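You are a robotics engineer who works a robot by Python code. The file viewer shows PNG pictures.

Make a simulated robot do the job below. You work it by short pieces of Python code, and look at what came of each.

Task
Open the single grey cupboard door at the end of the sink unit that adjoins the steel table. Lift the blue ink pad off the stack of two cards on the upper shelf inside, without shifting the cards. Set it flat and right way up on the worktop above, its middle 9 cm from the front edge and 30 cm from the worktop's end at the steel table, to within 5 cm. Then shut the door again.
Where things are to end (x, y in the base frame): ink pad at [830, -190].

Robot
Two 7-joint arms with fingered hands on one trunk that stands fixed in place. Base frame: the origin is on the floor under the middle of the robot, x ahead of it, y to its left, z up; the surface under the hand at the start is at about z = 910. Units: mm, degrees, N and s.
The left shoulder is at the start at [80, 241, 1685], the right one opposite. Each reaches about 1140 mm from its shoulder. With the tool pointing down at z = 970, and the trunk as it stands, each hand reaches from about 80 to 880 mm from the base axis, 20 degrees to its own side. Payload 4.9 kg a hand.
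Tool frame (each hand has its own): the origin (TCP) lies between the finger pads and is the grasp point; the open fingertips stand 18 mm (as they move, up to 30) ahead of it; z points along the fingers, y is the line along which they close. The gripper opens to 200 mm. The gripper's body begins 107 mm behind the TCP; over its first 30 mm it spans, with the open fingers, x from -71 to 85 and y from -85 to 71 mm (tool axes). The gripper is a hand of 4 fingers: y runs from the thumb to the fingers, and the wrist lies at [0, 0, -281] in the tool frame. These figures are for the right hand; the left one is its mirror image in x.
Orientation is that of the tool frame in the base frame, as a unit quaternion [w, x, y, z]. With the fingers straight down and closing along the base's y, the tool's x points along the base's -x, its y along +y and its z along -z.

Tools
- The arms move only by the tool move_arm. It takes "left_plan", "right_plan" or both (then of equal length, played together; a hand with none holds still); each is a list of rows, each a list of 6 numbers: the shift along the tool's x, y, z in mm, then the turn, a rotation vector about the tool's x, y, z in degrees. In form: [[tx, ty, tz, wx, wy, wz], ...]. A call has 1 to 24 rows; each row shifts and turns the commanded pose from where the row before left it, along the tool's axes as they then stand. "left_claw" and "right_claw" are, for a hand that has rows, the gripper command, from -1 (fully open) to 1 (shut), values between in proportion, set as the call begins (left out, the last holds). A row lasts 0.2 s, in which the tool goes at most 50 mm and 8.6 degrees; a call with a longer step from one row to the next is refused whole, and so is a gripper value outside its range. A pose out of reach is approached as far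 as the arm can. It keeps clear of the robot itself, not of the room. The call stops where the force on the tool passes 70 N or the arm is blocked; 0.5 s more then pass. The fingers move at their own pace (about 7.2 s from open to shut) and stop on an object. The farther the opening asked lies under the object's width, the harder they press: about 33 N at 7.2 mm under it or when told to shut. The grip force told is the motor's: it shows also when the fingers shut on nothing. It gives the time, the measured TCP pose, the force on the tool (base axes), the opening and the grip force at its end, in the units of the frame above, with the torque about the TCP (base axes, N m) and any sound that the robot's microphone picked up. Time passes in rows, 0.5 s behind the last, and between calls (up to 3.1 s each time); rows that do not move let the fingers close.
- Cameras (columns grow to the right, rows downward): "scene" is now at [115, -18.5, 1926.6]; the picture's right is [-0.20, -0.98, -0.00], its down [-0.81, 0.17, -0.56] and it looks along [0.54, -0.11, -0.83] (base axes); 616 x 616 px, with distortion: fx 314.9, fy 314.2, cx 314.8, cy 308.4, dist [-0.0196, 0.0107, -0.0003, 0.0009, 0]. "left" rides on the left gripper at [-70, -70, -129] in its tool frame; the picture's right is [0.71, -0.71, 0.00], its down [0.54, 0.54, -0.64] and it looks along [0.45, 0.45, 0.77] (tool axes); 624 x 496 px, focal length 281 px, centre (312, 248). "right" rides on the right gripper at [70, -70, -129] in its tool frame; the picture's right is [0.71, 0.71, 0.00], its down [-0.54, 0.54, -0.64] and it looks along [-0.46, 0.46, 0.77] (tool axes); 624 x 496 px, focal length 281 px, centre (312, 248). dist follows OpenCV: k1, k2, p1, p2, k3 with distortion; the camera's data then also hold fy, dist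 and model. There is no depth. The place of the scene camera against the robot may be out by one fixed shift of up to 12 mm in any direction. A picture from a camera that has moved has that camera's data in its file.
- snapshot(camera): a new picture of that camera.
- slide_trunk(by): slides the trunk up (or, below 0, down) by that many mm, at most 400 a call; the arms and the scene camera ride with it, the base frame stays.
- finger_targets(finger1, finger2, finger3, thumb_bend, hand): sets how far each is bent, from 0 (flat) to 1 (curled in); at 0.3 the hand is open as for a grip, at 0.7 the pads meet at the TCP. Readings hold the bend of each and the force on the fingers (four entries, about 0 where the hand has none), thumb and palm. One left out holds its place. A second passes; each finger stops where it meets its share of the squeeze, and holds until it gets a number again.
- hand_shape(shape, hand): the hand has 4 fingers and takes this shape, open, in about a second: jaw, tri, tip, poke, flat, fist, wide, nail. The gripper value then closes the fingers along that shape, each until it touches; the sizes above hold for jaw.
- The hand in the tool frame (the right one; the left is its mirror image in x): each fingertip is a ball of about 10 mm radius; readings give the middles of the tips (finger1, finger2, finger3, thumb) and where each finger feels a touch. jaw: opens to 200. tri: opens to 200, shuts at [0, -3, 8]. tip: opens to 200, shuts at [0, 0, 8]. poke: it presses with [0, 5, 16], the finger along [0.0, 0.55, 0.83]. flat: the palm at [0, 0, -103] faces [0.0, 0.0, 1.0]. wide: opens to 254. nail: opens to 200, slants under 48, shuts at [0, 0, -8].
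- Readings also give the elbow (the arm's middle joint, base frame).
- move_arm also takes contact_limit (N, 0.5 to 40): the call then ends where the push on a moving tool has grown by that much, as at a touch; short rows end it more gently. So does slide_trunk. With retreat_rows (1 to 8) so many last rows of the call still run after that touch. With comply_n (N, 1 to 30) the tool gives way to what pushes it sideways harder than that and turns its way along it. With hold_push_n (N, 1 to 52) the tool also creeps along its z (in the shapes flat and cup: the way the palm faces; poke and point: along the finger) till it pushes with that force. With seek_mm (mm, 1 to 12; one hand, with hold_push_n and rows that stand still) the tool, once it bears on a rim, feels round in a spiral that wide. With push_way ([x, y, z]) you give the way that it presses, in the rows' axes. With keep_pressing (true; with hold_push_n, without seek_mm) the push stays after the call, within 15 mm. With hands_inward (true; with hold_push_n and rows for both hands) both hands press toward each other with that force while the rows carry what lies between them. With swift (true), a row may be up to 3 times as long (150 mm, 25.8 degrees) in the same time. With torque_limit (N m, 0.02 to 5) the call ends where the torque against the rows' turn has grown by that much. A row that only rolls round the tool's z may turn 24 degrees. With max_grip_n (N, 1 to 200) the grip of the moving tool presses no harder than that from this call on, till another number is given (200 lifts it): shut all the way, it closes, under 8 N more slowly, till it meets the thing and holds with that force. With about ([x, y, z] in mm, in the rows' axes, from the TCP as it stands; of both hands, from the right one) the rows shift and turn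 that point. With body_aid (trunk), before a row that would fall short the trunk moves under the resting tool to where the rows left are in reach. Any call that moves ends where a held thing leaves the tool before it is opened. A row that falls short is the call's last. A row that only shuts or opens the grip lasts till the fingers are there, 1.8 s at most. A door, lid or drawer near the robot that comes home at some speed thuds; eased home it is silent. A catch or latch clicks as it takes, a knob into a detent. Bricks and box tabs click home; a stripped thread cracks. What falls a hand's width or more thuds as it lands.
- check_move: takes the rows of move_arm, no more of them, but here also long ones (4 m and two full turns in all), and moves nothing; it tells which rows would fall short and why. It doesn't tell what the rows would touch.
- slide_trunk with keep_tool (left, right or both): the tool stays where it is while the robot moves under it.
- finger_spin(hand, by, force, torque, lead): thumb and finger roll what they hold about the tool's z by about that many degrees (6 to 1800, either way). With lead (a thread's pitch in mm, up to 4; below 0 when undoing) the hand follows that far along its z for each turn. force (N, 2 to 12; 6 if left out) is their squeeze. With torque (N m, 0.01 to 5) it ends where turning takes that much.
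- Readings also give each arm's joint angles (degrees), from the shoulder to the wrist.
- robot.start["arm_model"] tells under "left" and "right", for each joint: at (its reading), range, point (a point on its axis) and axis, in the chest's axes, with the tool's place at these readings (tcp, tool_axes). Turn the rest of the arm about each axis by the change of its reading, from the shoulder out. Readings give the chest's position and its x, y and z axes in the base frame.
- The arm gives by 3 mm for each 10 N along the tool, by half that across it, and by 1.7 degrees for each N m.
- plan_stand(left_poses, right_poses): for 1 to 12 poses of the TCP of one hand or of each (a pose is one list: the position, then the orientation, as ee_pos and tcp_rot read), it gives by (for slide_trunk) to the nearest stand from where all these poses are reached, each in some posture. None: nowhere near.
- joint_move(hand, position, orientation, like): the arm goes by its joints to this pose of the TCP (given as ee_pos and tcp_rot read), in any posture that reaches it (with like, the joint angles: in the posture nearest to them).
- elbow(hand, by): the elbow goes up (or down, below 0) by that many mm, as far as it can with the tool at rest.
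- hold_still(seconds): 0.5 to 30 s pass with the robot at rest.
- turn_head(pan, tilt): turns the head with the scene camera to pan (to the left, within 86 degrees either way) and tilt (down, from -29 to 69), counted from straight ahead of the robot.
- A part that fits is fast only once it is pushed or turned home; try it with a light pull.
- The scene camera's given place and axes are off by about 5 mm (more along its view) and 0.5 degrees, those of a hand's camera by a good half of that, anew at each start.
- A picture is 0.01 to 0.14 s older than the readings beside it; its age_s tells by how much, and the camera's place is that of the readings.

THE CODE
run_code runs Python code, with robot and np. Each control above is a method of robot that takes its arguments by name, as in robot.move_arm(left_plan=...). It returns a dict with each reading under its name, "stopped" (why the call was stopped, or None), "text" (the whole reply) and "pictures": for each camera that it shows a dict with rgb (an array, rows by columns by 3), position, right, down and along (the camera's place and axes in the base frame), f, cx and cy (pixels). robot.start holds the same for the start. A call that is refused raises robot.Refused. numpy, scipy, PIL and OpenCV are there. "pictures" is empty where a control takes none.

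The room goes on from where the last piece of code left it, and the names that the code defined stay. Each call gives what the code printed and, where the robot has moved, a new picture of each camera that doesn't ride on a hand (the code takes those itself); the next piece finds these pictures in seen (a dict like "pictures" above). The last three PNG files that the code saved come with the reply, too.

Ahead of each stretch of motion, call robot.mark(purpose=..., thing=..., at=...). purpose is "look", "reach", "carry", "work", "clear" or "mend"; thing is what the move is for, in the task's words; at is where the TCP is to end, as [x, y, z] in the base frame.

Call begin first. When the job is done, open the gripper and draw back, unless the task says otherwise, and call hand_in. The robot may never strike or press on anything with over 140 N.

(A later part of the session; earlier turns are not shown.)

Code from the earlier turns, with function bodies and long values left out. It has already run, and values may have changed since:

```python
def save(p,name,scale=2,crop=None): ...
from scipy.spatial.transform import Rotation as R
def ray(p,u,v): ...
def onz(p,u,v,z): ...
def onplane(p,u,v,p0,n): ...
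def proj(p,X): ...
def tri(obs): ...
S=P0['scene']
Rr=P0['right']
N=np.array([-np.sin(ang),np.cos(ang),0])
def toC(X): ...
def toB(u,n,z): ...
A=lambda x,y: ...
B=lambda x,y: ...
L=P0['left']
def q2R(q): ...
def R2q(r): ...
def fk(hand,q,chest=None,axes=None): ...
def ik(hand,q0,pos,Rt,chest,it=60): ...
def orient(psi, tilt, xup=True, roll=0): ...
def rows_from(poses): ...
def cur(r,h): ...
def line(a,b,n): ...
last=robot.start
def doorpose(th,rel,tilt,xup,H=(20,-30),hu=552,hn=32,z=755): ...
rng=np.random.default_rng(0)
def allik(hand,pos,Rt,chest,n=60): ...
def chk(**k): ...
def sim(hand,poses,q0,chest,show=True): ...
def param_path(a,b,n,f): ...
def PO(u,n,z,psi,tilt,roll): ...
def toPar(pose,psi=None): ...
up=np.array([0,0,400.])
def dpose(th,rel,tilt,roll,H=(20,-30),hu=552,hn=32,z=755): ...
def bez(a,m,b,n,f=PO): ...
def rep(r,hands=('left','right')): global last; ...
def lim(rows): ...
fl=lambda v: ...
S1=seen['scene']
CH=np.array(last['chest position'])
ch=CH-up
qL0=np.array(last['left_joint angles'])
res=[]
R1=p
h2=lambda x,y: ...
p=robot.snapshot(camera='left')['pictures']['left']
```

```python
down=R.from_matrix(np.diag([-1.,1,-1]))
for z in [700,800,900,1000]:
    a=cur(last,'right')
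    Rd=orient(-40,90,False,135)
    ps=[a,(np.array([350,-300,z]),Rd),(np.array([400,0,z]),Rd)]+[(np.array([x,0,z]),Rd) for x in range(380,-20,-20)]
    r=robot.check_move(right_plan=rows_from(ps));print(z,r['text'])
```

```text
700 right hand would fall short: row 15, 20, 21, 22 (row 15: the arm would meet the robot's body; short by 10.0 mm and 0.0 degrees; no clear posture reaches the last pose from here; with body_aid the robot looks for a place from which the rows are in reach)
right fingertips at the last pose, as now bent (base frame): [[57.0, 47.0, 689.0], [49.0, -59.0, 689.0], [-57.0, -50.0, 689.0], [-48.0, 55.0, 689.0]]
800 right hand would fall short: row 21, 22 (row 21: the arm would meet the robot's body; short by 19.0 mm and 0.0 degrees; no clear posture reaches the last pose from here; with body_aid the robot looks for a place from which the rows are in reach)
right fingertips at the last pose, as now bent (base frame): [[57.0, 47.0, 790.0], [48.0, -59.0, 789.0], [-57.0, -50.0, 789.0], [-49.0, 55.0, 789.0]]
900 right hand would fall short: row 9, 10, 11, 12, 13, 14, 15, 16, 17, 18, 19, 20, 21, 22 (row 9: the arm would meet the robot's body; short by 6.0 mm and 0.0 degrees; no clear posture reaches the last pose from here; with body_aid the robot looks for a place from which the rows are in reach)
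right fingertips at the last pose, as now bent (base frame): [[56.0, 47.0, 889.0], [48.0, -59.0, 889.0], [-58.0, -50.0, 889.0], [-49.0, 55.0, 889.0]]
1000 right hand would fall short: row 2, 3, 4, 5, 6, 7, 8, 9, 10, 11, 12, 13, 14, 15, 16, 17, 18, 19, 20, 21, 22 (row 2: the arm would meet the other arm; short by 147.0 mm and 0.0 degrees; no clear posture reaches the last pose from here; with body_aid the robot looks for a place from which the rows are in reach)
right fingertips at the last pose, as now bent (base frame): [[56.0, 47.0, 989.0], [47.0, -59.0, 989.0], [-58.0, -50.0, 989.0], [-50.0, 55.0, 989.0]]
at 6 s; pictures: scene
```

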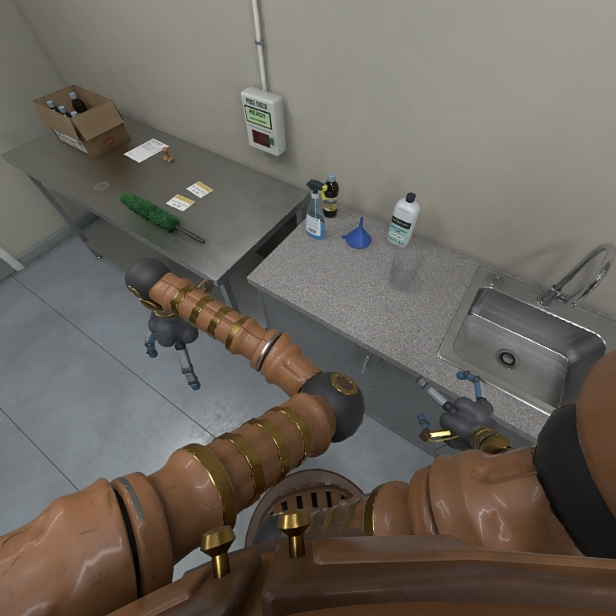

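```python
up=np.array([0,0,500.]);ch=CH-up
for roll,j7 in [(45,50),(135,-40)]:
  for rel0 in [0,10]:
    pre=PO(570-120*np.sin(np.radians(rel0)),110,1265,rel0,15,roll)
    q,e=ik('left',[-85,-20,35,115,10,-20,j7],pre[0],pre[1],CH)
    pts=np.array([fk('left',qL0+(q-qL0)*t,CH)[0] for t in np.linspace(0,1,21)])
    d=pts[-1]-pts[0];d/=np.linalg.norm(d)
    print(roll,rel0,q.round(0),e,'dev',np.linalg.norm(np.cross(pts-pts[0],d),axis=1).max(),toC(pts[10]))
    ps=line((pre[0]-up,pre[1]),dpose(0,rel0,15,roll,z=735,H=(20,-40)),5)+[dpose(th,rel0-(rel0+30)*th/80,15,roll,z=735,H=(20,-40)) for th in range(2,81,2)]
    qs=sim('left',ps,q,ch,False)
    for q_ in qs[::5]: print('   ',q_.round(0),fk('left',q_,ch)[2][3].round(0),fk('left',q_,ch)[2][5].round(0))
```

```text
45 0 [-72. -11.  18. 120. -15. -36.  63.] 4.117615610698432e-05 dev 289.2791317223065 [ 126.116  174.051 1364.076]
    [-72. -11.  18. 120. -15. -36.  63.] [ 78. 288. 738.] [304. -45. 838.]
    [-71.   4.  22. 101.  -9. -30.  53.] [117. 179. 741.] [ 387. -129.  808.]
    [-71.  -9.  23. 114.   6. -31.  43.] [ 84. 277. 737.] [351. -33. 808.]
    [-76. -23.  30. 123.  24. -28.  32.] [ 65. 386. 759.] [331.  71. 808.]
    [-87. -42.  39. 127.  44. -18.  26.] [ 91. 517. 830.] [328. 177. 808.]
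    [-100.  -66.   39.  126.   10.    5.   72.] [174. 626. 973.] [344. 285. 808.]
    [-87. -65.  47. 120. -42.  30. 122.] [ 87. 637. 972.] [377. 390. 808.]
    [-85. -65.  56. 108. -40.  52. 121.] [ 79. 639. 975.] [428. 489. 808.]
    [-91. -65.  64.  92. -37.  70. 117.] [122. 639. 980.] [495. 580. 808.]
    [-102.  -65.   72.   70.  -35.   88.  111.] [204. 623. 985.] [577. 660. 808.]
45 10 [-92. -14.  42. 120.  12. -34.  43.] 1.4525540302863111e-05 dev 240.88807267596735 [ 162.593  159.363 1308.596]
    [-92. -14.  42. 120.  12. -34.  43.] [109. 321. 743.] [355.   0. 838.]
    [-93.   6.  52. 101.  22. -33.  17.] [108. 164. 743.] [423. -99. 808.]
    [-96. -12.  49. 113.  27. -31.  27.] [117. 301. 741.] [385.  -9. 808.]
    [-96. -29.  45. 121.  37. -25.  28.] [127. 429. 779.] [362.  88. 808.]
    [-101.  -50.   44.  125.   52.  -11.   25.] [168. 553. 874.] [355. 189. 808.]
    [-101.  -66.   42.  124.  -25.   10.  108.] [182. 624. 974.] [366. 292. 807.]
    [-89. -65.  49. 118. -42.  34. 123.] [100. 636. 971.] [394. 394. 808.]
    [-87. -65.  57. 107. -40.  54. 120.] [ 89. 638. 974.] [440. 491. 808.]
    [-92. -65.  65.  91. -37.  71. 116.] [128. 638. 980.] [501. 581. 808.]
    [-103.  -65.   72.   70.  -35.   88.  111.] [204. 624. 985.] [577. 660. 808.]
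135 0 [-72. -11.  18. 120. -15. -36. -27.] 4.151958389514092e-05 dev 289.28115768525146 [ 126.11   174.078 1364.095]
    [-72. -11.  18. 120. -15. -36. -27.] [ 78. 288. 738.] [304. -45. 838.]
    [-71.   4.  22. 101.  -9. -30. -37.] [117. 179. 741.] [ 387. -130.  808.]
    [-71.  -9.  23. 114.   6. -31. -47.] [ 84. 277. 737.] [350. -33. 808.]
    [-76. -23.  30. 123.  24. -28. -58.] [ 65. 386. 759.] [331.  71. 808.]
    [-87. -42.  38. 127.  44. -18. -64.] [ 91. 517. 830.] [328. 177. 808.]
    [-100.  -66.   39.  126.   10.    5.  -18.] [174. 626. 973.] [343. 285. 808.]
    [-87. -65.  47. 120. -42.  30.  32.] [ 87. 637. 972.] [377. 390. 808.]
    [-85. -65.  56. 108. -40.  52.  31.] [ 79. 639. 975.] [428. 489. 808.]
    [-91. -65.  64.  92. -37.  70.  27.] [122. 639. 980.] [495. 580. 808.]
    [-102.  -65.   72.   70.  -35.   88.   21.] [204. 624. 985.] [577. 660. 808.]
135 10 [-92. -14.  42. 120.  12. -34. -47.] 1.4484423204637955e-05 dev 240.91831724861444 [ 162.558  159.388 1308.641]
    [-92. -14.  42. 120.  12. -34. -47.] [109. 321. 743.] [355.   0. 838.]
    [-93.   6.  52. 101.  22. -33. -73.] [108. 164. 743.] [423. -99. 808.]
    [-96. -12.  49. 113.  27. -31. -63.] [117. 301. 741.] [385.  -9. 808.]
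    [-96. -29.  45. 121.  37. -25. -62.] [127. 429. 779.] [362.  88. 808.]
    [-101.  -50.   44.  125.   52.  -11.  -65.] [168. 553. 874.] [355. 189. 808.]
    [-101.  -66.   42.  124.  -25.   10.   18.] [182. 624. 974.] [366. 292. 807.]
    [-89. -65.  49. 118. -42.  34.  33.] [100. 636. 971.] [394. 394. 808.]
    [-87. -65.  57. 107. -40.  54.  30.] [ 89. 638. 974.] [439. 491. 808.]
    [-92. -65.  65.  91. -37.  71.  26.] [128. 638. 980.] [501. 581. 808.]
    [-103.  -65.   72.   70.  -35.   88.   21.] [204. 624. 985.] [577. 660. 808.]
at 6 s; pictures: none, as the robot has not moved
```

```python
pre=PO(560,125,1272,5,15,45)
q,e=ik('left',[-85,-14,32,120,0,-35,52],pre[0],pre[1],CH);print(q)
robot.mark(purpose='reach',thing='handle of the grey cupboard door',at=fl(pre[0]))
try:
    r=robot.joint_move(hand='left',position=fl(pre[0]),orientation=R2q(pre[1]),like=fl(q));rep(r)
except robot.Refused as ex: print('refused',ex)
```

```text
[-83.221 -14.58   30.267 122.608  -3.348 -35.579  55.927]
refused it found no way there; nothing moved
at 6 s; pictures: scene
```

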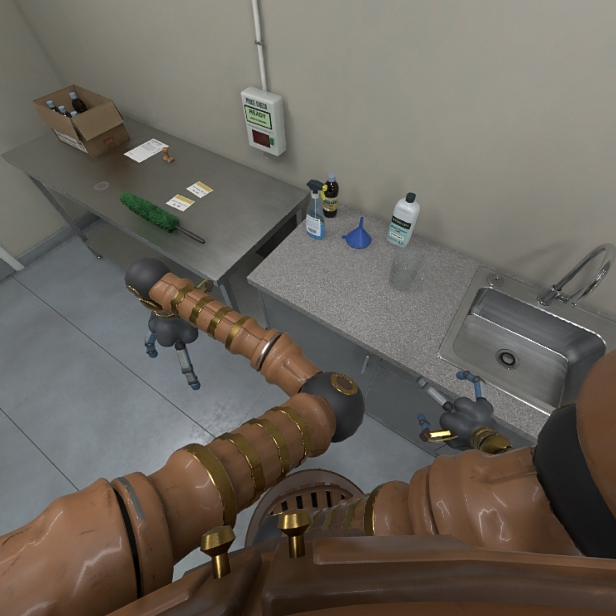

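```python
def armpts(hand,q,chest):
    p,T,P,_=fk(hand,q,chest);nodes=[P[1],P[2],P[3],P[4],P[5],p]
    return np.vstack([np.linspace(a,b,8) for a,b in zip(nodes[:-1],nodes[1:])])
from scipy.spatial.distance import cdist
RP=armpts('right',last['right_joint angles'],CH)
res=[]
for (u,n,psi) in [(545,125,15),(520,125,25),(480,130,30),(450,140,20),(400,160,30),(400,160,15)]:
  for tilt in [15,25,35]:
    for j1,j2 in [(-100,-10),(-80,-5),(-60,0),(-40,5),(-20,10)]:
        pre=PO(u,n,1265,psi,tilt,45)
        q,e=ik('left',[j1,j2,-j1-40,115,20,-45,40],pre[0],pre[1],CH)
        if e>2e-3:continue
        ts=np.linspace(0,1,15)
        pts=np.array([fk('left',qL0+(q-qL0)*t,CH)[0] for t in ts])
        d=pts[-1]-pts[0];d/=np.linalg.norm(d)
        dev=np.linalg.norm(np.cross(pts-pts[0],d),axis=1).max()
        dm=min(cdist(armpts('left',qL0+(q-qL0)*t,CH),RP).min() for t in ts)
        res.append((dev,dm,(u,n,psi,tilt),q,pts[:,2].min()))
for dev,dm,k,q,mz in res:
    if dev<215: print(k,q.round(0),'dev',dev.round(0),'dm',dm.round(0),'mz',mz.round(0),'elb',fk('left',q,CH)[2][3].round(0))
```

```text
(545, 125, 15, 25) [-104.  -15.   57.  123.   21.  -50.   38.] dev 191.0 dm 76.0 mz 1172.0 elb [ 134.  320. 1246.]
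(545, 125, 15, 35) [-105.   -4.   64.  125.   18.  -69.   31.] dev 152.0 dm 65.0 mz 1172.0 elb [ 119.  244. 1237.]
(545, 125, 15, 35) [-81.  -2.  41. 125.  18. -70.  28.] dev 206.0 dm 96.0 mz 1172.0 elb [ 108.  232. 1236.]
(520, 125, 25, 15) [-106.  -21.   63.  117.   53.  -37.   12.] dev 193.0 dm 76.0 mz 1172.0 elb [ 154.  367. 1260.]
(520, 125, 25, 25) [-107.  -12.   70.  120.   42.  -56.   16.] dev 160.0 dm 71.0 mz 1172.0 elb [ 141.  309. 1245.]
(520, 125, 25, 25) [-80.  -5.  49. 120.  42. -62.   8.] dev 207.0 dm 102.0 mz 1172.0 elb [ 107.  260. 1237.]
(520, 125, 25, 35) [-105.    5.   78.  121.   30.  -80.    7.] dev 117.0 dm 55.0 mz 1172.0 elb [ 106.  183. 1240.]
(520, 125, 25, 35) [-78.   2.  48. 121.  32. -78.  11.] dev 187.0 dm 102.0 mz 1172.0 elb [ 118.  206. 1238.]
(480, 130, 30, 15) [-107.  -19.   73.  113.   68.  -46.   -3.] dev 162.0 dm 74.0 mz 1168.0 elb [ 157.  359. 1258.]
(480, 130, 30, 15) [-80.  -6.  57. 113.  64. -60. -11.] dev 192.0 dm 102.0 mz 1172.0 elb [ 109.  273. 1237.]
(480, 130, 30, 25) [-106.   -3.   83.  116.   51.  -71.   -2.] dev 122.0 dm 64.0 mz 1165.0 elb [ 123.  244. 1237.]
(480, 130, 30, 25) [-76.  -0.  55. 116.  50. -73.  -4.] dev 182.0 dm 106.0 mz 1172.0 elb [ 117.  229. 1237.]
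(480, 130, 30, 35) [-92.  13.  77. 118.  34. -90.  -7.] dev 109.0 dm 68.0 mz 1172.0 elb [ 115.  130. 1251.]
(480, 130, 30, 35) [-73.   6.  53. 118.  38. -86.  -1.] dev 168.0 dm 109.0 mz 1172.0 elb [ 132.  181. 1243.]
(450, 140, 20, 15) [-107.  -29.   64.  117.   53.  -30.   19.] dev 185.0 dm 82.0 mz 1171.0 elb [ 173.  426. 1286.]
(450, 140, 20, 15) [-81. -14.  53. 117.  57. -46.   1.] dev 206.0 dm 103.0 mz 1172.0 elb [ 100.  328. 1244.]
(450, 140, 20, 25) [-106.  -20.   72.  121.   45.  -52.   20.] dev 155.0 dm 75.0 mz 1170.0 elb [ 156.  364. 1260.]
(450, 140, 20, 25) [-77.  -7.  53. 121.  44. -63.   8.] dev 192.0 dm 106.0 mz 1172.0 elb [ 105.  277. 1237.]
(450, 140, 20, 35) [-105.    5.   85.  122.   32.  -81.    6.] dev 95.0 dm 57.0 mz 1169.0 elb [ 109.  191. 1239.]
(450, 140, 20, 35) [-75.   1.  52. 122.  34. -79.   9.] dev 172.0 dm 107.0 mz 1172.0 elb [ 119.  218. 1238.]
(400, 160, 30, 15) [-106.  -28.   76.  111.   81.  -46.  -10.] dev 146.0 dm 82.0 mz 1162.0 elb [ 174.  420. 1284.]
(400, 160, 30, 15) [-77.  -3.  67. 111.  69. -71. -18.] dev 153.0 dm 106.0 mz 1172.0 elb [ 114.  259. 1237.]
(400, 160, 30, 25) [-72.   3.  64. 115.  55. -83. -12.] dev 148.0 dm 113.0 mz 1172.0 elb [ 128.  212. 1239.]
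(400, 160, 30, 25) [-46.   2.  37. 115.  56. -82. -11.] dev 212.0 dm 145.0 mz 1172.0 elb [ 130.  224. 1238.]
(400, 160, 30, 35) [-67.   9.  59. 117.  42. -94.  -9.] dev 141.0 dm 121.0 mz 1172.0 elb [ 147.  170. 1246.]
(400, 160, 30, 35) [-45.   6.  35. 117.  45. -91.  -6.] dev 205.0 dm 145.0 mz 1172.0 elb [ 152.  201. 1243.]
(400, 160, 15, 15) [-103.  -34.   62.  119.   50.  -26.   25.] dev 189.0 dm 86.0 mz 1172.0 elb [ 168.  462. 1304.]
(400, 160, 15, 15) [-81. -18.  55. 119.  57. -42.   4.] dev 201.0 dm 104.0 mz 1172.0 elb [  94.  360. 1252.]
(400, 160, 15, 25) [-102.  -25.   69.  122.   44.  -48.   25.] dev 161.0 dm 84.0 mz 1171.0 elb [ 153.  405. 1273.]
(400, 160, 15, 25) [-76. -10.  55. 122.  45. -61.  10.] dev 186.0 dm 108.0 mz 1172.0 elb [  99.  303. 1240.]
(400, 160, 15, 35) [-107.  -11.   82.  123.   37.  -71.   20.] dev 108.0 dm 71.0 mz 1167.0 elb [ 143.  308. 1245.]
(400, 160, 15, 35) [-74.  -1.  55. 123.  34. -78.  11.] dev 164.0 dm 110.0 mz 1172.0 elb [ 116.  238. 1237.]
at 6 s; pictures: none, as the robot has not moved
```

```python
res=[]
ts=np.linspace(0,1,11)
for k in range(1500):
    par=(rng.uniform(300,540),rng.uniform(115,220),rng.uniform(1150,1330),rng.uniform(10,55),rng.uniform(5,35),45)
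    pre=PO(*par);j1=rng.uniform(-60,10)
    q,e=ik('left',[j1,10,-j1,105,60,-70,0],pre[0],pre[1],CH,25)
    if e>2e-3:continue
    el=fk('left',q,CH)[2][3]
    if el[1]<170:continue
    pts=np.array([fk('left',qL0+(q-qL0)*t,CH)[0] for t in ts])
    d=pts[-1]-pts[0];d/=np.linalg.norm(d)
    dev=np.linalg.norm(np.cross(pts-pts[0],d),axis=1).max()
    if dev>190:continue
    dm=min(cdist(armpts('left',qL0+(q-qL0)*t,CH),RP).min() for t in ts)
    res.append((dev,dm,par,q,pts[:,2].min(),el))
res.sort(key=lambda x:-x[1])
for dev,dm,k,q,mz,el in res[:25]:
    print(np.round(k),q.round(0),'dev',dev.round(0),'dm',dm.round(0),'mz',mz.round(0),'elb',el.round(0))
print('now',cdist(armpts('left',qL0,CH),RP).min())
```

```text
[ 359.  214. 1311.   33.   34.   45.] [ -50.   10.   51.  121.   49. -106.  -10.] dev 156.0 dm 145.0 mz 1172.0 elb [ 170.  182. 1249.]
[ 375.  160. 1192.   33.   17.   45.] [-52.   1.  48.  99.  69. -77. -30.] dev 181.0 dm 145.0 mz 1172.0 elb [ 127.  230. 1238.]
[ 303.  202. 1328.   22.   19.   45.] [-53.   5.  58. 119.  61. -87. -11.] dev 156.0 dm 145.0 mz 1172.0 elb [ 142.  216. 1241.]
[ 337.  179. 1322.   41.   12.   45.] [ -34.   13.   41.  104.   72. -100.  -23.] dev 177.0 dm 145.0 mz 1172.0 elb [ 200.  192. 1255.]
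[ 305.  133. 1248.   24.   25.   45.] [-49.  12.  52. 105.  51. -86. -18.] dev 147.0 dm 145.0 mz 1172.0 elb [ 178.  175. 1252.]
[ 319.  140. 1268.   17.   33.   45.] [-44.   8.  38. 114.  40. -85.  -3.] dev 187.0 dm 145.0 mz 1172.0 elb [ 168.  192. 1247.]
[ 304.  182. 1163.   31.   26.   45.] [-51.   8.  57.  97.  56. -89. -31.] dev 137.0 dm 145.0 mz 1163.0 elb [ 159.  198. 1245.]
[ 325.  156. 1206.   45.   22.   45.] [ -26.   15.   31.   89.   61. -100.  -35.] dev 183.0 dm 145.0 mz 1172.0 elb [ 224.  194. 1262.]
[ 366.  150. 1241.   32.   19.   45.] [-50.   5.  47. 105.  63. -82. -23.] dev 179.0 dm 145.0 mz 1172.0 elb [ 145.  210. 1241.]
[ 363.  179. 1217.   49.   26.   45.] [ -32.   13.   34.   97.   59. -104.  -32.] dev 187.0 dm 145.0 mz 1172.0 elb [ 203.  190. 1256.]
[ 320.  164. 1326.   31.   18.   45.] [-36.  11.  41. 110.  63. -93. -16.] dev 179.0 dm 145.0 mz 1172.0 elb [ 190.  193. 1252.]
[ 314.  212. 1311.   50.   22.   45.] [ -20.   17.   29.  102.   66. -114.  -25.] dev 183.0 dm 145.0 mz 1172.0 elb [ 244.  202. 1269.]
[ 302.  161. 1330.   34.   28.   45.] [ -32.   18.   37.  109.   53. -104.  -15.] dev 165.0 dm 145.0 mz 1172.0 elb [ 236.  172. 1270.]
[ 311.  203. 1285.   53.   10.   45.] [ -27.   20.   42.   89.   72. -115.  -34.] dev 148.0 dm 145.0 mz 1172.0 elb [ 251.  183. 1274.]
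[ 384.  155. 1283.   44.    8.   45.] [-41.  10.  43.  98.  76. -94. -30.] dev 180.0 dm 145.0 mz 1172.0 elb [ 181.  189. 1250.]
[ 301.  191. 1216.   37.   33.   45.] [ -38.   13.   45.  102.   49. -103.  -28.] dev 152.0 dm 145.0 mz 1172.0 elb [ 201.  182. 1257.]
[ 313.  154. 1189.   47.    7.   45.] [ -23.   18.   34.   74.   73. -100.  -47.] dev 163.0 dm 145.0 mz 1172.0 elb [ 245.  196. 1270.]
[ 330.  183. 1298.   37.   34.   45.] [ -36.   16.   39.  111.   49. -108.  -17.] dev 166.0 dm 145.0 mz 1172.0 elb [ 218.  171. 1263.]
[ 335.  168. 1171.   49.    8.   45.] [ -32.   17.   45.   75.   69. -104.  -49.] dev 149.0 dm 145.0 mz 1171.0 elb [ 232.  180. 1267.]
[ 429.  186. 1214.   53.    7.   45.] [ -52.   10.   53.   90.   76. -101.  -40.] dev 165.0 dm 145.0 mz 1172.0 elb [ 166.  184. 1248.]
[ 392.  168. 1258.   35.   35.   45.] [-50.   9.  44. 114.  47. -97. -13.] dev 176.0 dm 145.0 mz 1172.0 elb [ 164.  184. 1247.]
[ 301.  158. 1212.   54.   25.   45.] [ -17.   23.   25.   81.   58. -109.  -41.] dev 172.0 dm 145.0 mz 1172.0 elb [ 281.  195. 1287.]
[ 361.  174. 1208.   35.    6.   45.] [-45.   3.  46.  94.  81. -82. -38.] dev 180.0 dm 145.0 mz 1172.0 elb [ 136.  226. 1239.]
[ 364.  185. 1192.   46.   12.   45.] [-38.   9.  44.  89.  72. -98. -40.] dev 173.0 dm 145.0 mz 1172.0 elb [ 178.  200. 1248.]
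[ 302.  137. 1209.   51.   14.   45.] [ -11.   22.   17.   73.   71. -101.  -43.] dev 189.0 dm 145.0 mz 1172.0 elb [ 280.  213. 1284.]
now 144.50998903449081
at 6 s; pictures: none, as the robot has not moved
```

```python
cands=[((375,160,1225,33,17,45),[-50,0,46,100,69,-77,-28]),((360,174,1220,37,12,45),[-43,4,45,94,78,-85,-36]),((325,160,1220,42,18,45),[-30,12,34,90,64,-96,-35])]
for par,q0 in cands:
    pre=PO(*par);q,e=ik('left',q0,pre[0],pre[1],CH);print(q,fk('left',q,CH)[2][3])
    robot.mark(purpose='reach',thing='handle of the grey cupboard door',at=fl(pre[0]))
    try:
        r=robot.joint_move(hand='left',position=fl(pre[0]),orientation=R2q(pre[1]),like=fl(q));rep(r);break
    except robot.Refused as ex: print('refused',ex)
```

```text
[-49.767   2.403  46.208 103.339  67.42  -80.313 -25.706] [ 132.769  223.741 1238.889]
stopped None clock 11.0 chest [3.4, 0.9, 1684.3] {}
left par [ 375.   158.7 1225.4   33.    17.    44.6] F [0.1, -0.1, 0.5] T [0.02, 0.02, -0.01] w 199.9 g 0.1
   q [-49.1, 2.0, 45.0, 104.2, 67.5, -79.9, -24.9] elbowC [ 500.  698. 1236.] elbowB [128.8, 227.6, 1235.9]
   tips [[-109.9, 0.2, 7.2], [0.3, 110.2, 8.3], [110.3, -0.1, 8.0], [0.1, -110.1, 7.9]] bend [0.3, 0.3, 0.3, 0.3] ff [0.0, 0.0, 0.0, 0.1, 0.0, 0.0]
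right par [ 828.2  136.  1103.3  -39.8   45.2  134.9] F [-1.2, -0.3, -0.2] T [-0.01, 0.02, 0.02] w 129.7 g 0.0
   q [88.2, -42.3, -2.1, 134.7, 43.1, -86.0, -37.7] elbowC [ 681.  599. 1323.] elbowB [71.2, 28.8, 1322.6]
   tips [[75.0, 0.1, 8.4], [0.1, 74.6, 7.5], [-76.1, -0.7, 8.0], [0.4, -75.1, 8.2]] bend [0.44, 0.44, 0.44, 0.44] ff [0.0, 0.1, 0.0, 0.0, 0.1, 0.0]
at 11 s; pictures: scene
```

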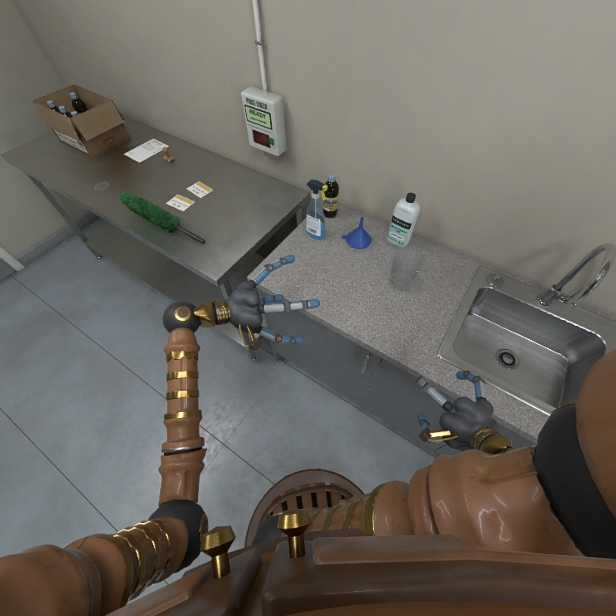

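```python
S2=seen['scene']
def tipsC(r,h):
    p,r_=cur(r,h);return toC(p+r_.apply(np.array(r[h+'_fingertips'])))
print(tipsC(last,'left'),tipsC(last,'right'))
for dz in [400,450,500]:
  for rel0 in [0,10]:
    u_=np.array([0,0,dz])
    ps=[cur(last,'left'),PO(555,70,745+dz,rel0+5,15,45)]
    for th in range(0,91,10):
        p,r_=dpose(th,rel0-(rel0+30)*min(th/80,1),15,45,z=730,H=(20,-45));ps.append((p+u_,r_))
    print(dz,rel0,chk(left_plan=rows_from(ps))[:200])
L2=robot.snapshot(camera='left')['pictures']['left'];save(L2,'a.png')
save(S2,'b.png',6,(230,270,420,450))
```

```text
[[ 455.887  175.618 1298.216]
 [ 325.624   90.326 1296.784]
 [ 301.692  129.51  1147.928]
 [ 432.475  214.    1149.068]] [[ 759.52   136.548 1134.644]
 [ 841.097   69.423 1135.263]
 [ 890.246  127.009 1059.466]
 [ 807.622  194.539 1060.189]]
400 0 left hand would fall short: row 10, 11 (row 10: joint 1 at its end (1 is at the shoulder); short by 8.0 mm and 1.0 degrees; the last pose is in reach with the trunk moved by -150.0 mm; with body_aid t
400 10 left hand would fall short: row 11 (row 11: the arm is stretched; short by 46.0 mm and 5.0 degrees; the last pose is in reach with the trunk moved by -150.0 mm; with body_aid the robot looks for a pla
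450 0 left hand would fall short: row 11 (row 11: joint 1 at its end (1 is at the shoulder); short by 82.0 mm and 9.0 degrees; the last pose is in reach with the trunk moved by -100.0 mm; with body_aid the 
450 10 left hand would fall short: row 11 (row 11: joint 1 at its end (1 is at the shoulder); short by 83.0 mm and 9.0 degrees; the last pose is in reach with the trunk moved by -100.0 mm; with body_aid the 
500 0 left hand would fall short: row 11 (row 11: joint 1 at its end (1 is at the shoulder); short by 67.0 mm and 7.0 degrees; the last pose is in reach with the trunk moved by -50.0 mm; with body_aid the r
500 10 every row is in reach
at 11 s; pictures: scene, a.png, b.png
```

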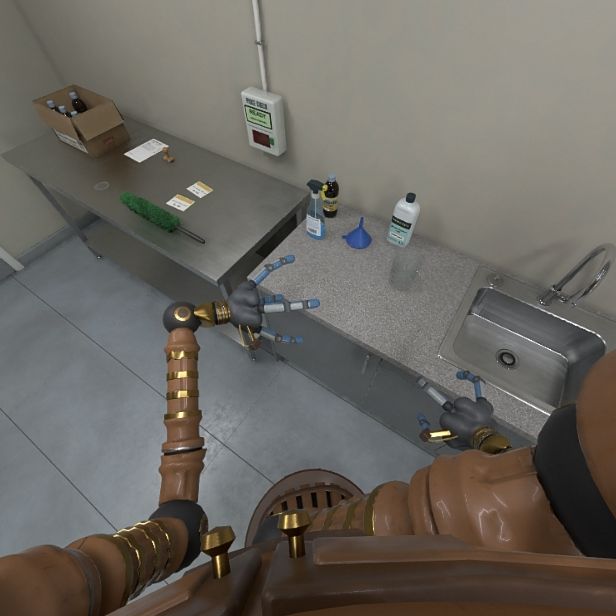

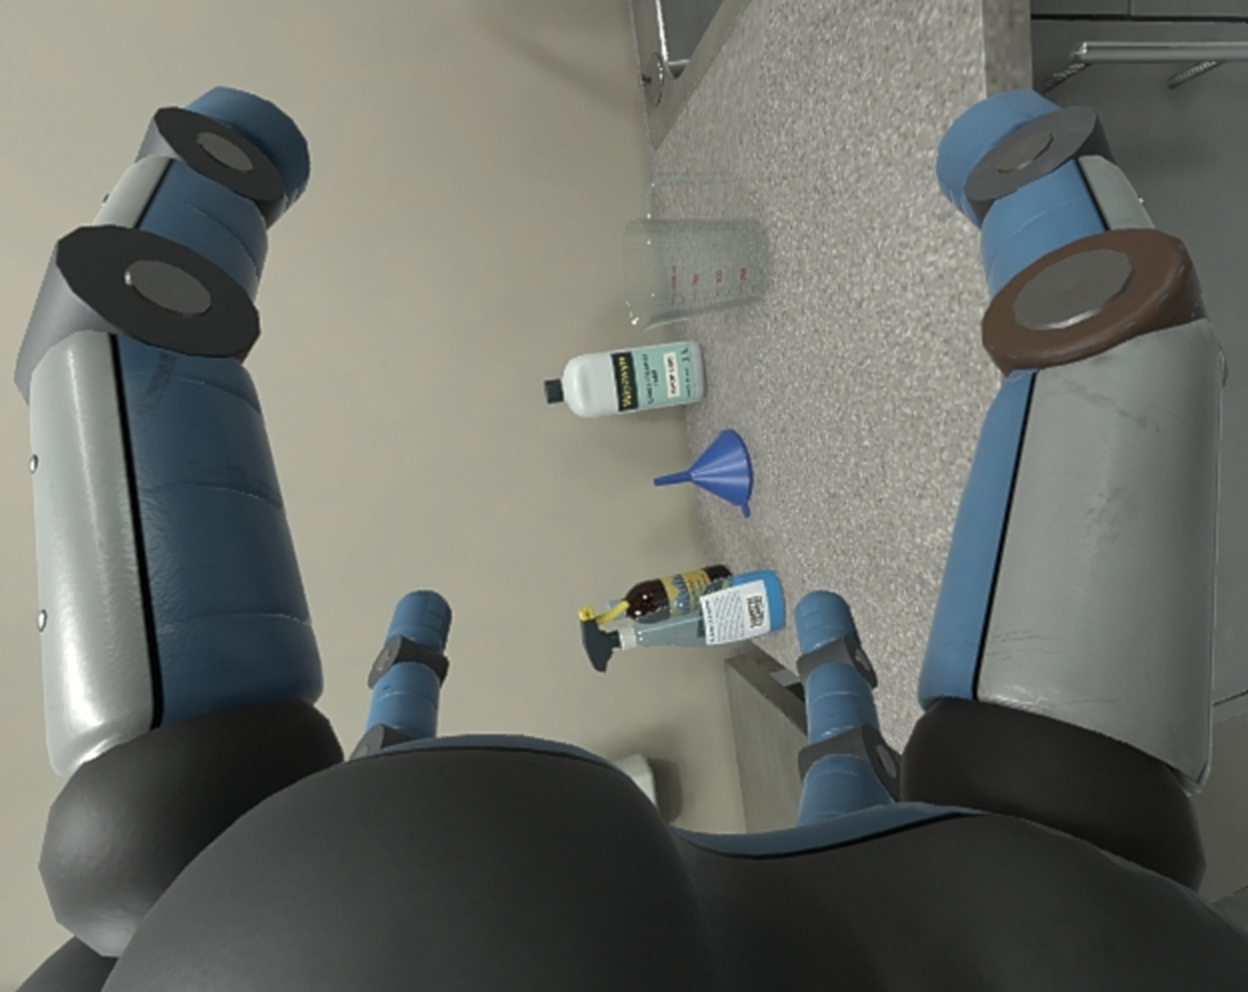

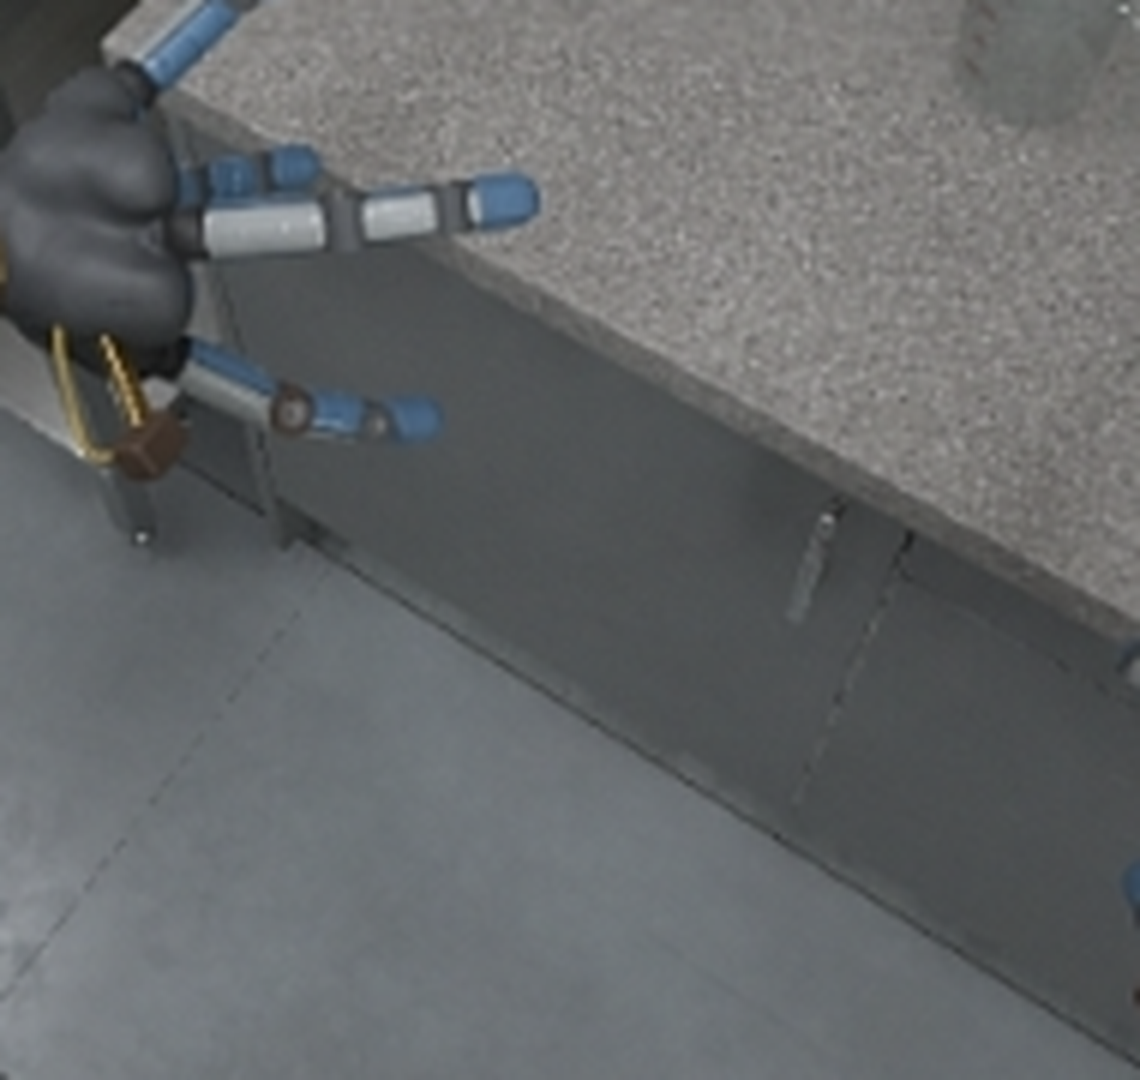

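```python
robot.mark(purpose='reach',thing='handle of the grey cupboard door',at=fl(cur(last,'left')[0]-up))
r=robot.slide_trunk(by=-400);rep(r)
if r['stopped'] is None:
    r=robot.slide_trunk(by=-100);rep(r)
snap=lambda c:robot.snapshot(camera=c)['pictures'][c]
S3=snap('scene');L3=snap('left');R3=snap('right')
save(S3,'s.png');save(L3,'l.png');save(R3,'r.png')
```

```text
stopped None clock 16.2 chest [2.6, -0.9, 1282.7] {}
left par [376.  160.6 827.4  32.9  16.9  44.6] F [0.0, 0.9, -0.3] T [0.03, 0.0, 0.03] w 199.9 g 0.1
   q [-47.9, 1.9, 43.8, 104.3, 67.6, -79.9, -24.9] elbowC [499. 694. 836.] elbowB [131.4, 225.6, 836.3]
   tips [[-109.9, 0.2, 7.2], [0.3, 110.2, 8.3], [110.3, -0.1, 8.0], [0.1, -110.1, 7.9]] bend [0.3, 0.3, 0.3, 0.3] ff [0.0, 0.0, 0.1, 0.0, 0.0, 0.0]
right par [828.5 136.9 703.6 -39.9  45.1 134.9] F [0.5, -0.5, -0.1] T [0.0, -0.02, 0.01] w 129.7 g 0.0
   q [88.3, -42.3, -2.1, 134.8, 43.1, -86.1, -37.6] elbowC [682. 598. 928.] elbowB [71.8, 27.8, 927.6]
   tips [[75.0, 0.1, 8.4], [0.1, 74.6, 7.5], [-76.1, -0.7, 8.0], [0.4, -75.1, 8.2]] bend [0.44, 0.44, 0.44, 0.44] ff [0.0, 0.0, 0.0, 0.0, 0.0, 0.0]
stopped None clock 18.0 chest [2.0, 0.5, 1184.5] {}
left par [376.3 159.3 726.5  32.9  16.9  44.6] F [-0.2, 0.1, 0.0] T [0.03, 0.01, 0.01] w 199.9 g 0.0
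   q [-45.9, 1.9, 41.7, 104.1, 67.6, -79.7, -24.9] elbowC [498. 697. 739.] elbowB [130.3, 227.8, 738.8]
   tips [[-109.9, 0.2, 7.2], [0.3, 110.2, 8.3], [110.3, -0.1, 8.0], [0.1, -110.1, 7.9]] bend [0.3, 0.3, 0.3, 0.3] ff [0.0, 0.1, 0.0, 0.1, 0.0, 0.0]
right par [828.2 137.  602.9 -39.8  45.2 134.9] F [0.2, -0.1, -0.6] T [-0.01, -0.02, 0.01] w 129.7 g 0.1
   q [88.4, -42.3, -2.2, 134.7, 43.1, -86.0, -37.7] elbowC [681. 595. 825.] elbowB [74.3, 26.1, 825.0]
   tips [[75.0, 0.1, 8.4], [0.1, 74.6, 7.5], [-76.1, -0.7, 8.0], [0.4, -75.1, 8.2]] bend [0.44, 0.44, 0.44, 0.44] ff [0.0, 0.1, 0.0, 0.0, 0.1, 0.0]
at 18 s; pictures: scene, s.png, l.png, r.png
```

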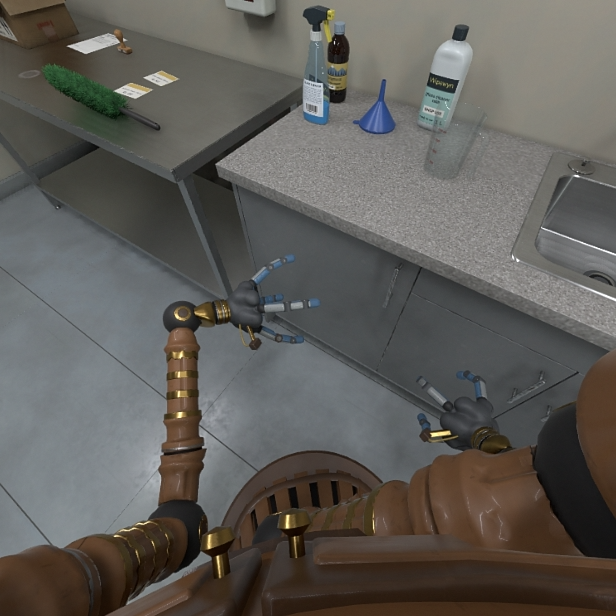

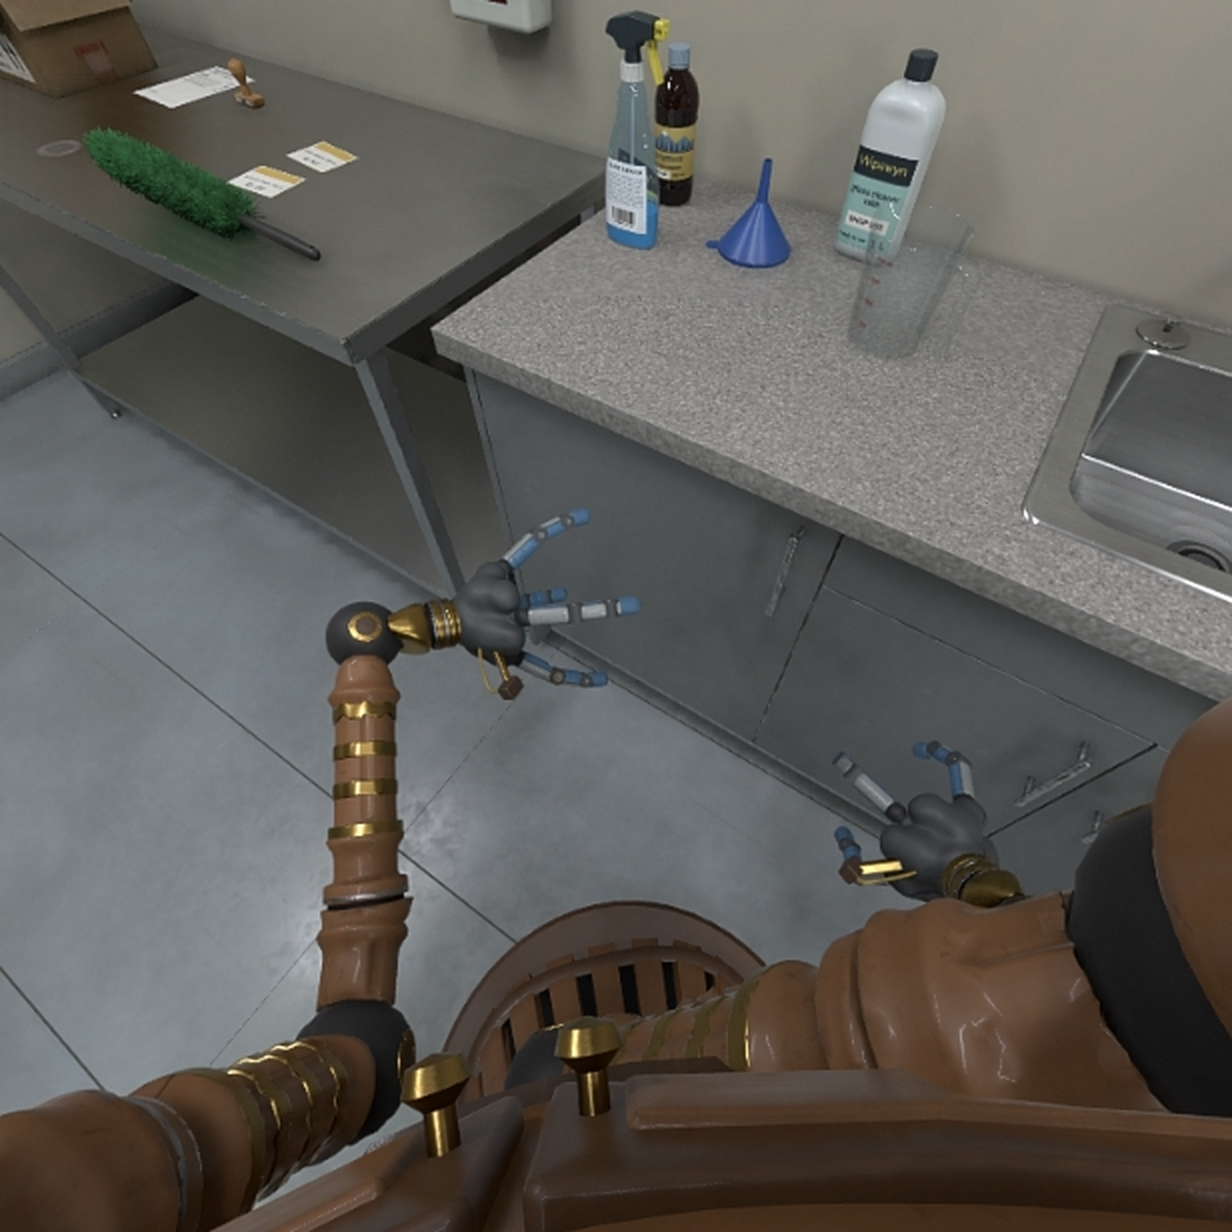

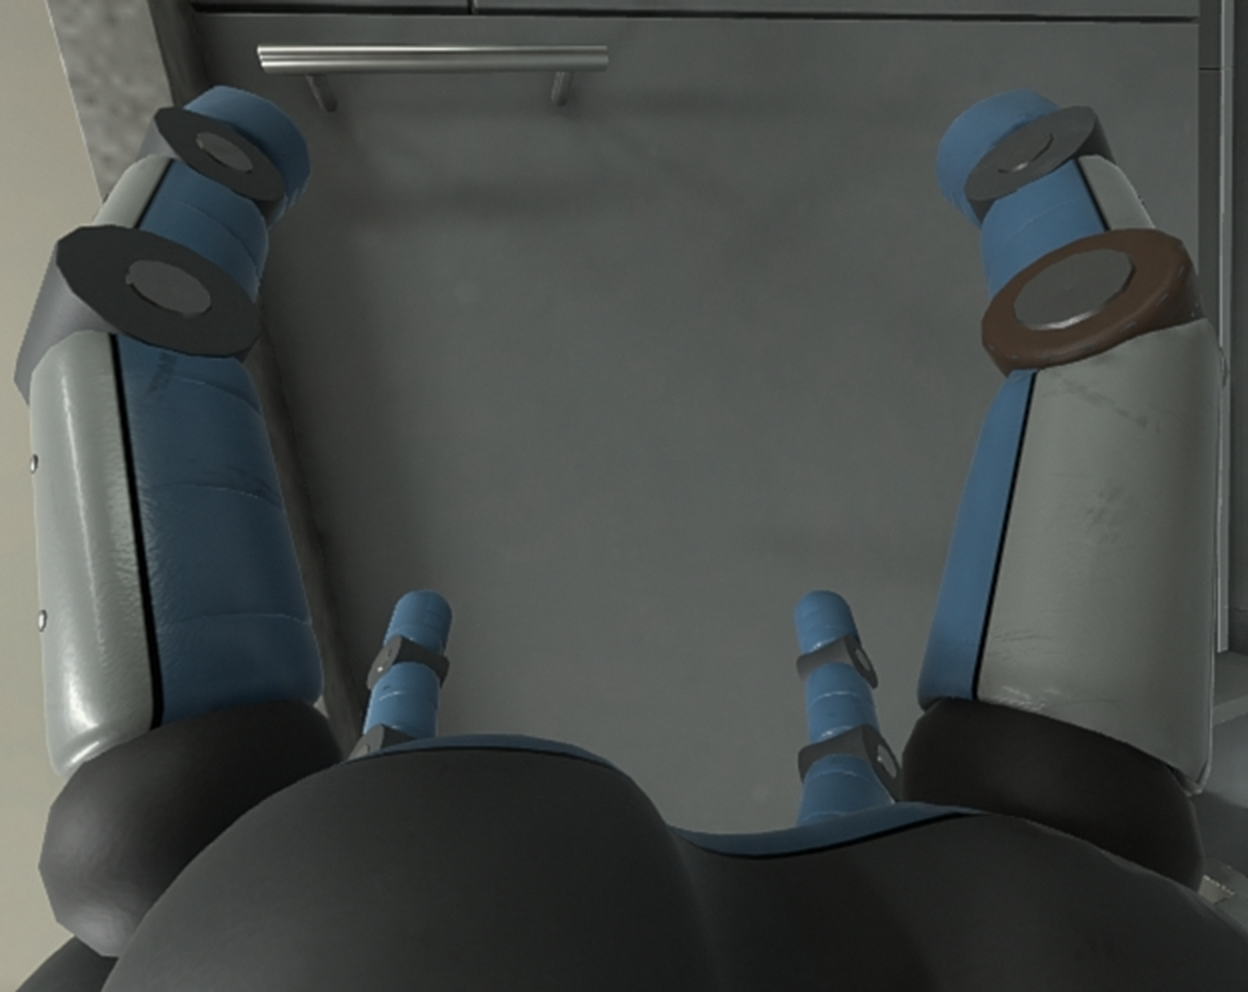

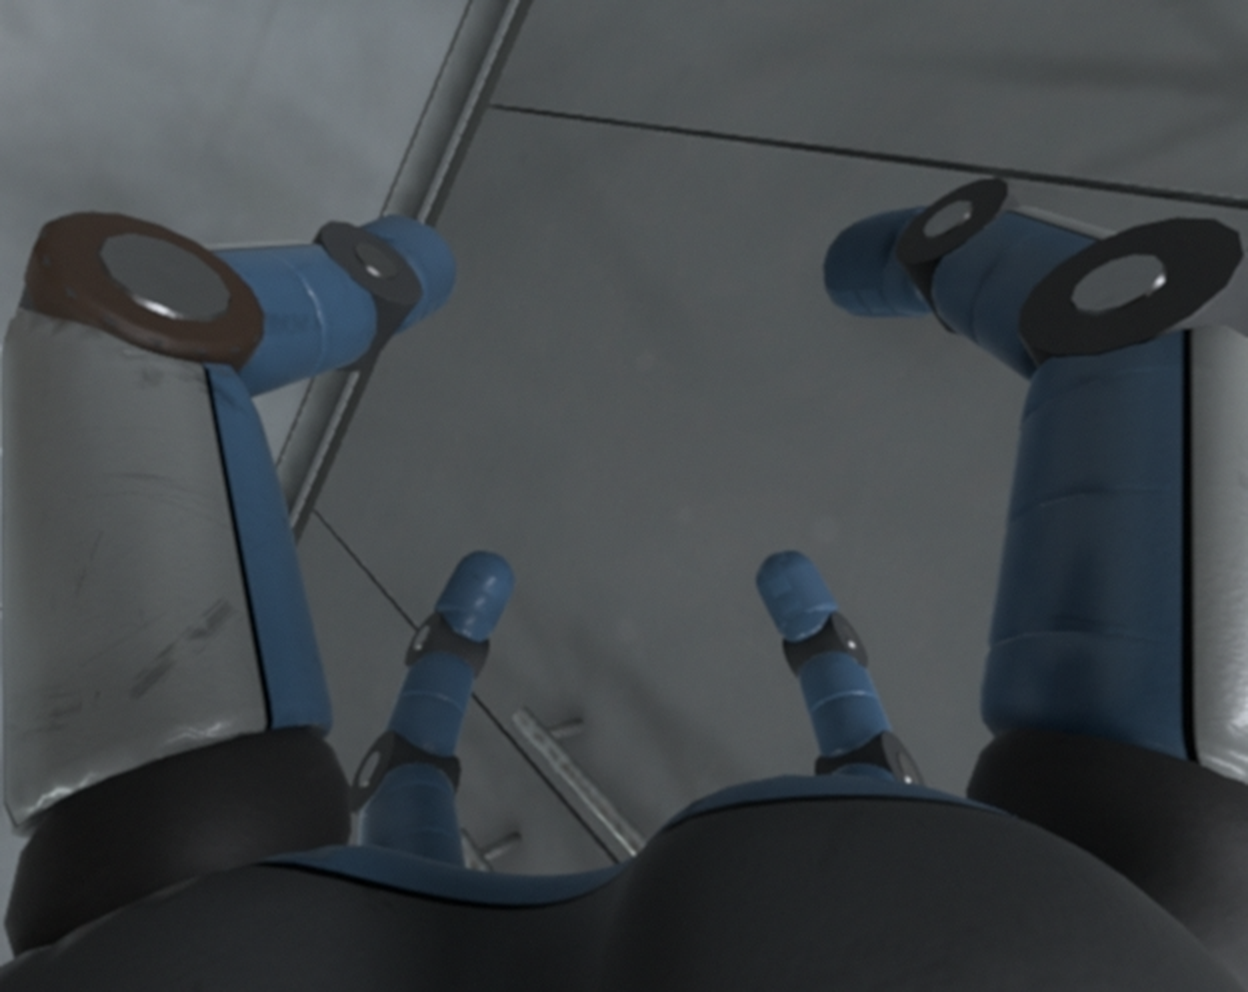

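```python
feat={'top':[(L3,*h2(261,58)),(L2,*h2(1083,50)),(R1,*h2(620,16)),(S3,*h2(793,539)),(S,*B(458,375))],
'bot':[(L3,*h2(607,58)),(R1,*h2(481,19)),(S3,*h2(769,613)),(S,*B(380,600))],
'post top':[(L3,*h2(330,107)),(L2,*h2(1050,83)),(R1,*h2(630,60)),(S3,*h2(803,528))],
'post low':[(L3,*h2(558,102)),(L2,*h2(1173,84)),(R1,*h2(526,55))],
'T':[(L3,*h2(472,14)),(L2,*h2(1130,17)),(R1,*h2(533,113)),(S3,*h2(822,585))],
'doorbottom':[(L3,*h2(1198,21)),(R3,*h2(490,105)),(R1,*h2(289,80)),(S3,*h2(754,739))],
'corner':[(S3,*h2(432,327)),(S,*A(100,162)),(Rr,*h2(645,730))],
'sinkcorner':[(S3,*h2(1026,520)),(S,*h2(874,712)),(R1,*h2(636,382))],
'funneltip':[(S3,*h2(768,160)),(S,*h2(723,435)),(R1,*h2(1115,90)),(L2,*h2(655,482))]}
for k,o in feat.items():
    X,e=tri(o);print(k,toC(X).round(1),np.round(e,1))
    oh=[x for x in o if 'dist' not in x[0]]
    if len(oh)>1:
        X,e=tri(oh);print('    hands only',toC(X).round(1),np.round(e,1))
save(S3,'a.png',8,(200,140,320,340))
```

```text
top [578.   -0.4 833.3] [4.7 4.5 3.2 5.  6.1]
    hands only [582.3  -0.7 832. ] [1.  0.9 1.6]
bot [576.1  -3.7 663.8] [6.3 5.  4.6 6.5]
    hands only [581.7  -2.4 662.5] [0.8 0.8]
post top [579.7 -40.  813.3] [3.3 4.4 1.5 8. ]
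    hands only [582.3 -39.9 811.7] [1.4 2.1 1.8]
post low [581.8 -40.3 684.2] [0.5 0.7 0.3]
    hands only [581.8 -40.3 684.2] [0.5 0.7 0.3]
T [628.  -41.3 727.4] [2.3 3.  1.7 5.9]
    hands only [630.2 -41.5 726. ] [0.9 1.4 0.9]
doorbottom [624.6 -46.4 157.6] [ 7.4  3.3  3.  11.7]
    hands only [627.6 -43.9 156.7] [3.6 1.3 3.7]
corner [  1.3  -0.5 921.5] [ 4.4  6.8 10.9]
sinkcorner [ 790.  -101.1  909.4] [3.1 5.8 2.8]
funneltip [ 281.7 -448.8 1042.2] [ 5.5  8.1  3.4 11.4]
    hands only [ 294.2 -431.7 1042.5] [0. 0.]
at 18 s; pictures: a.png
```

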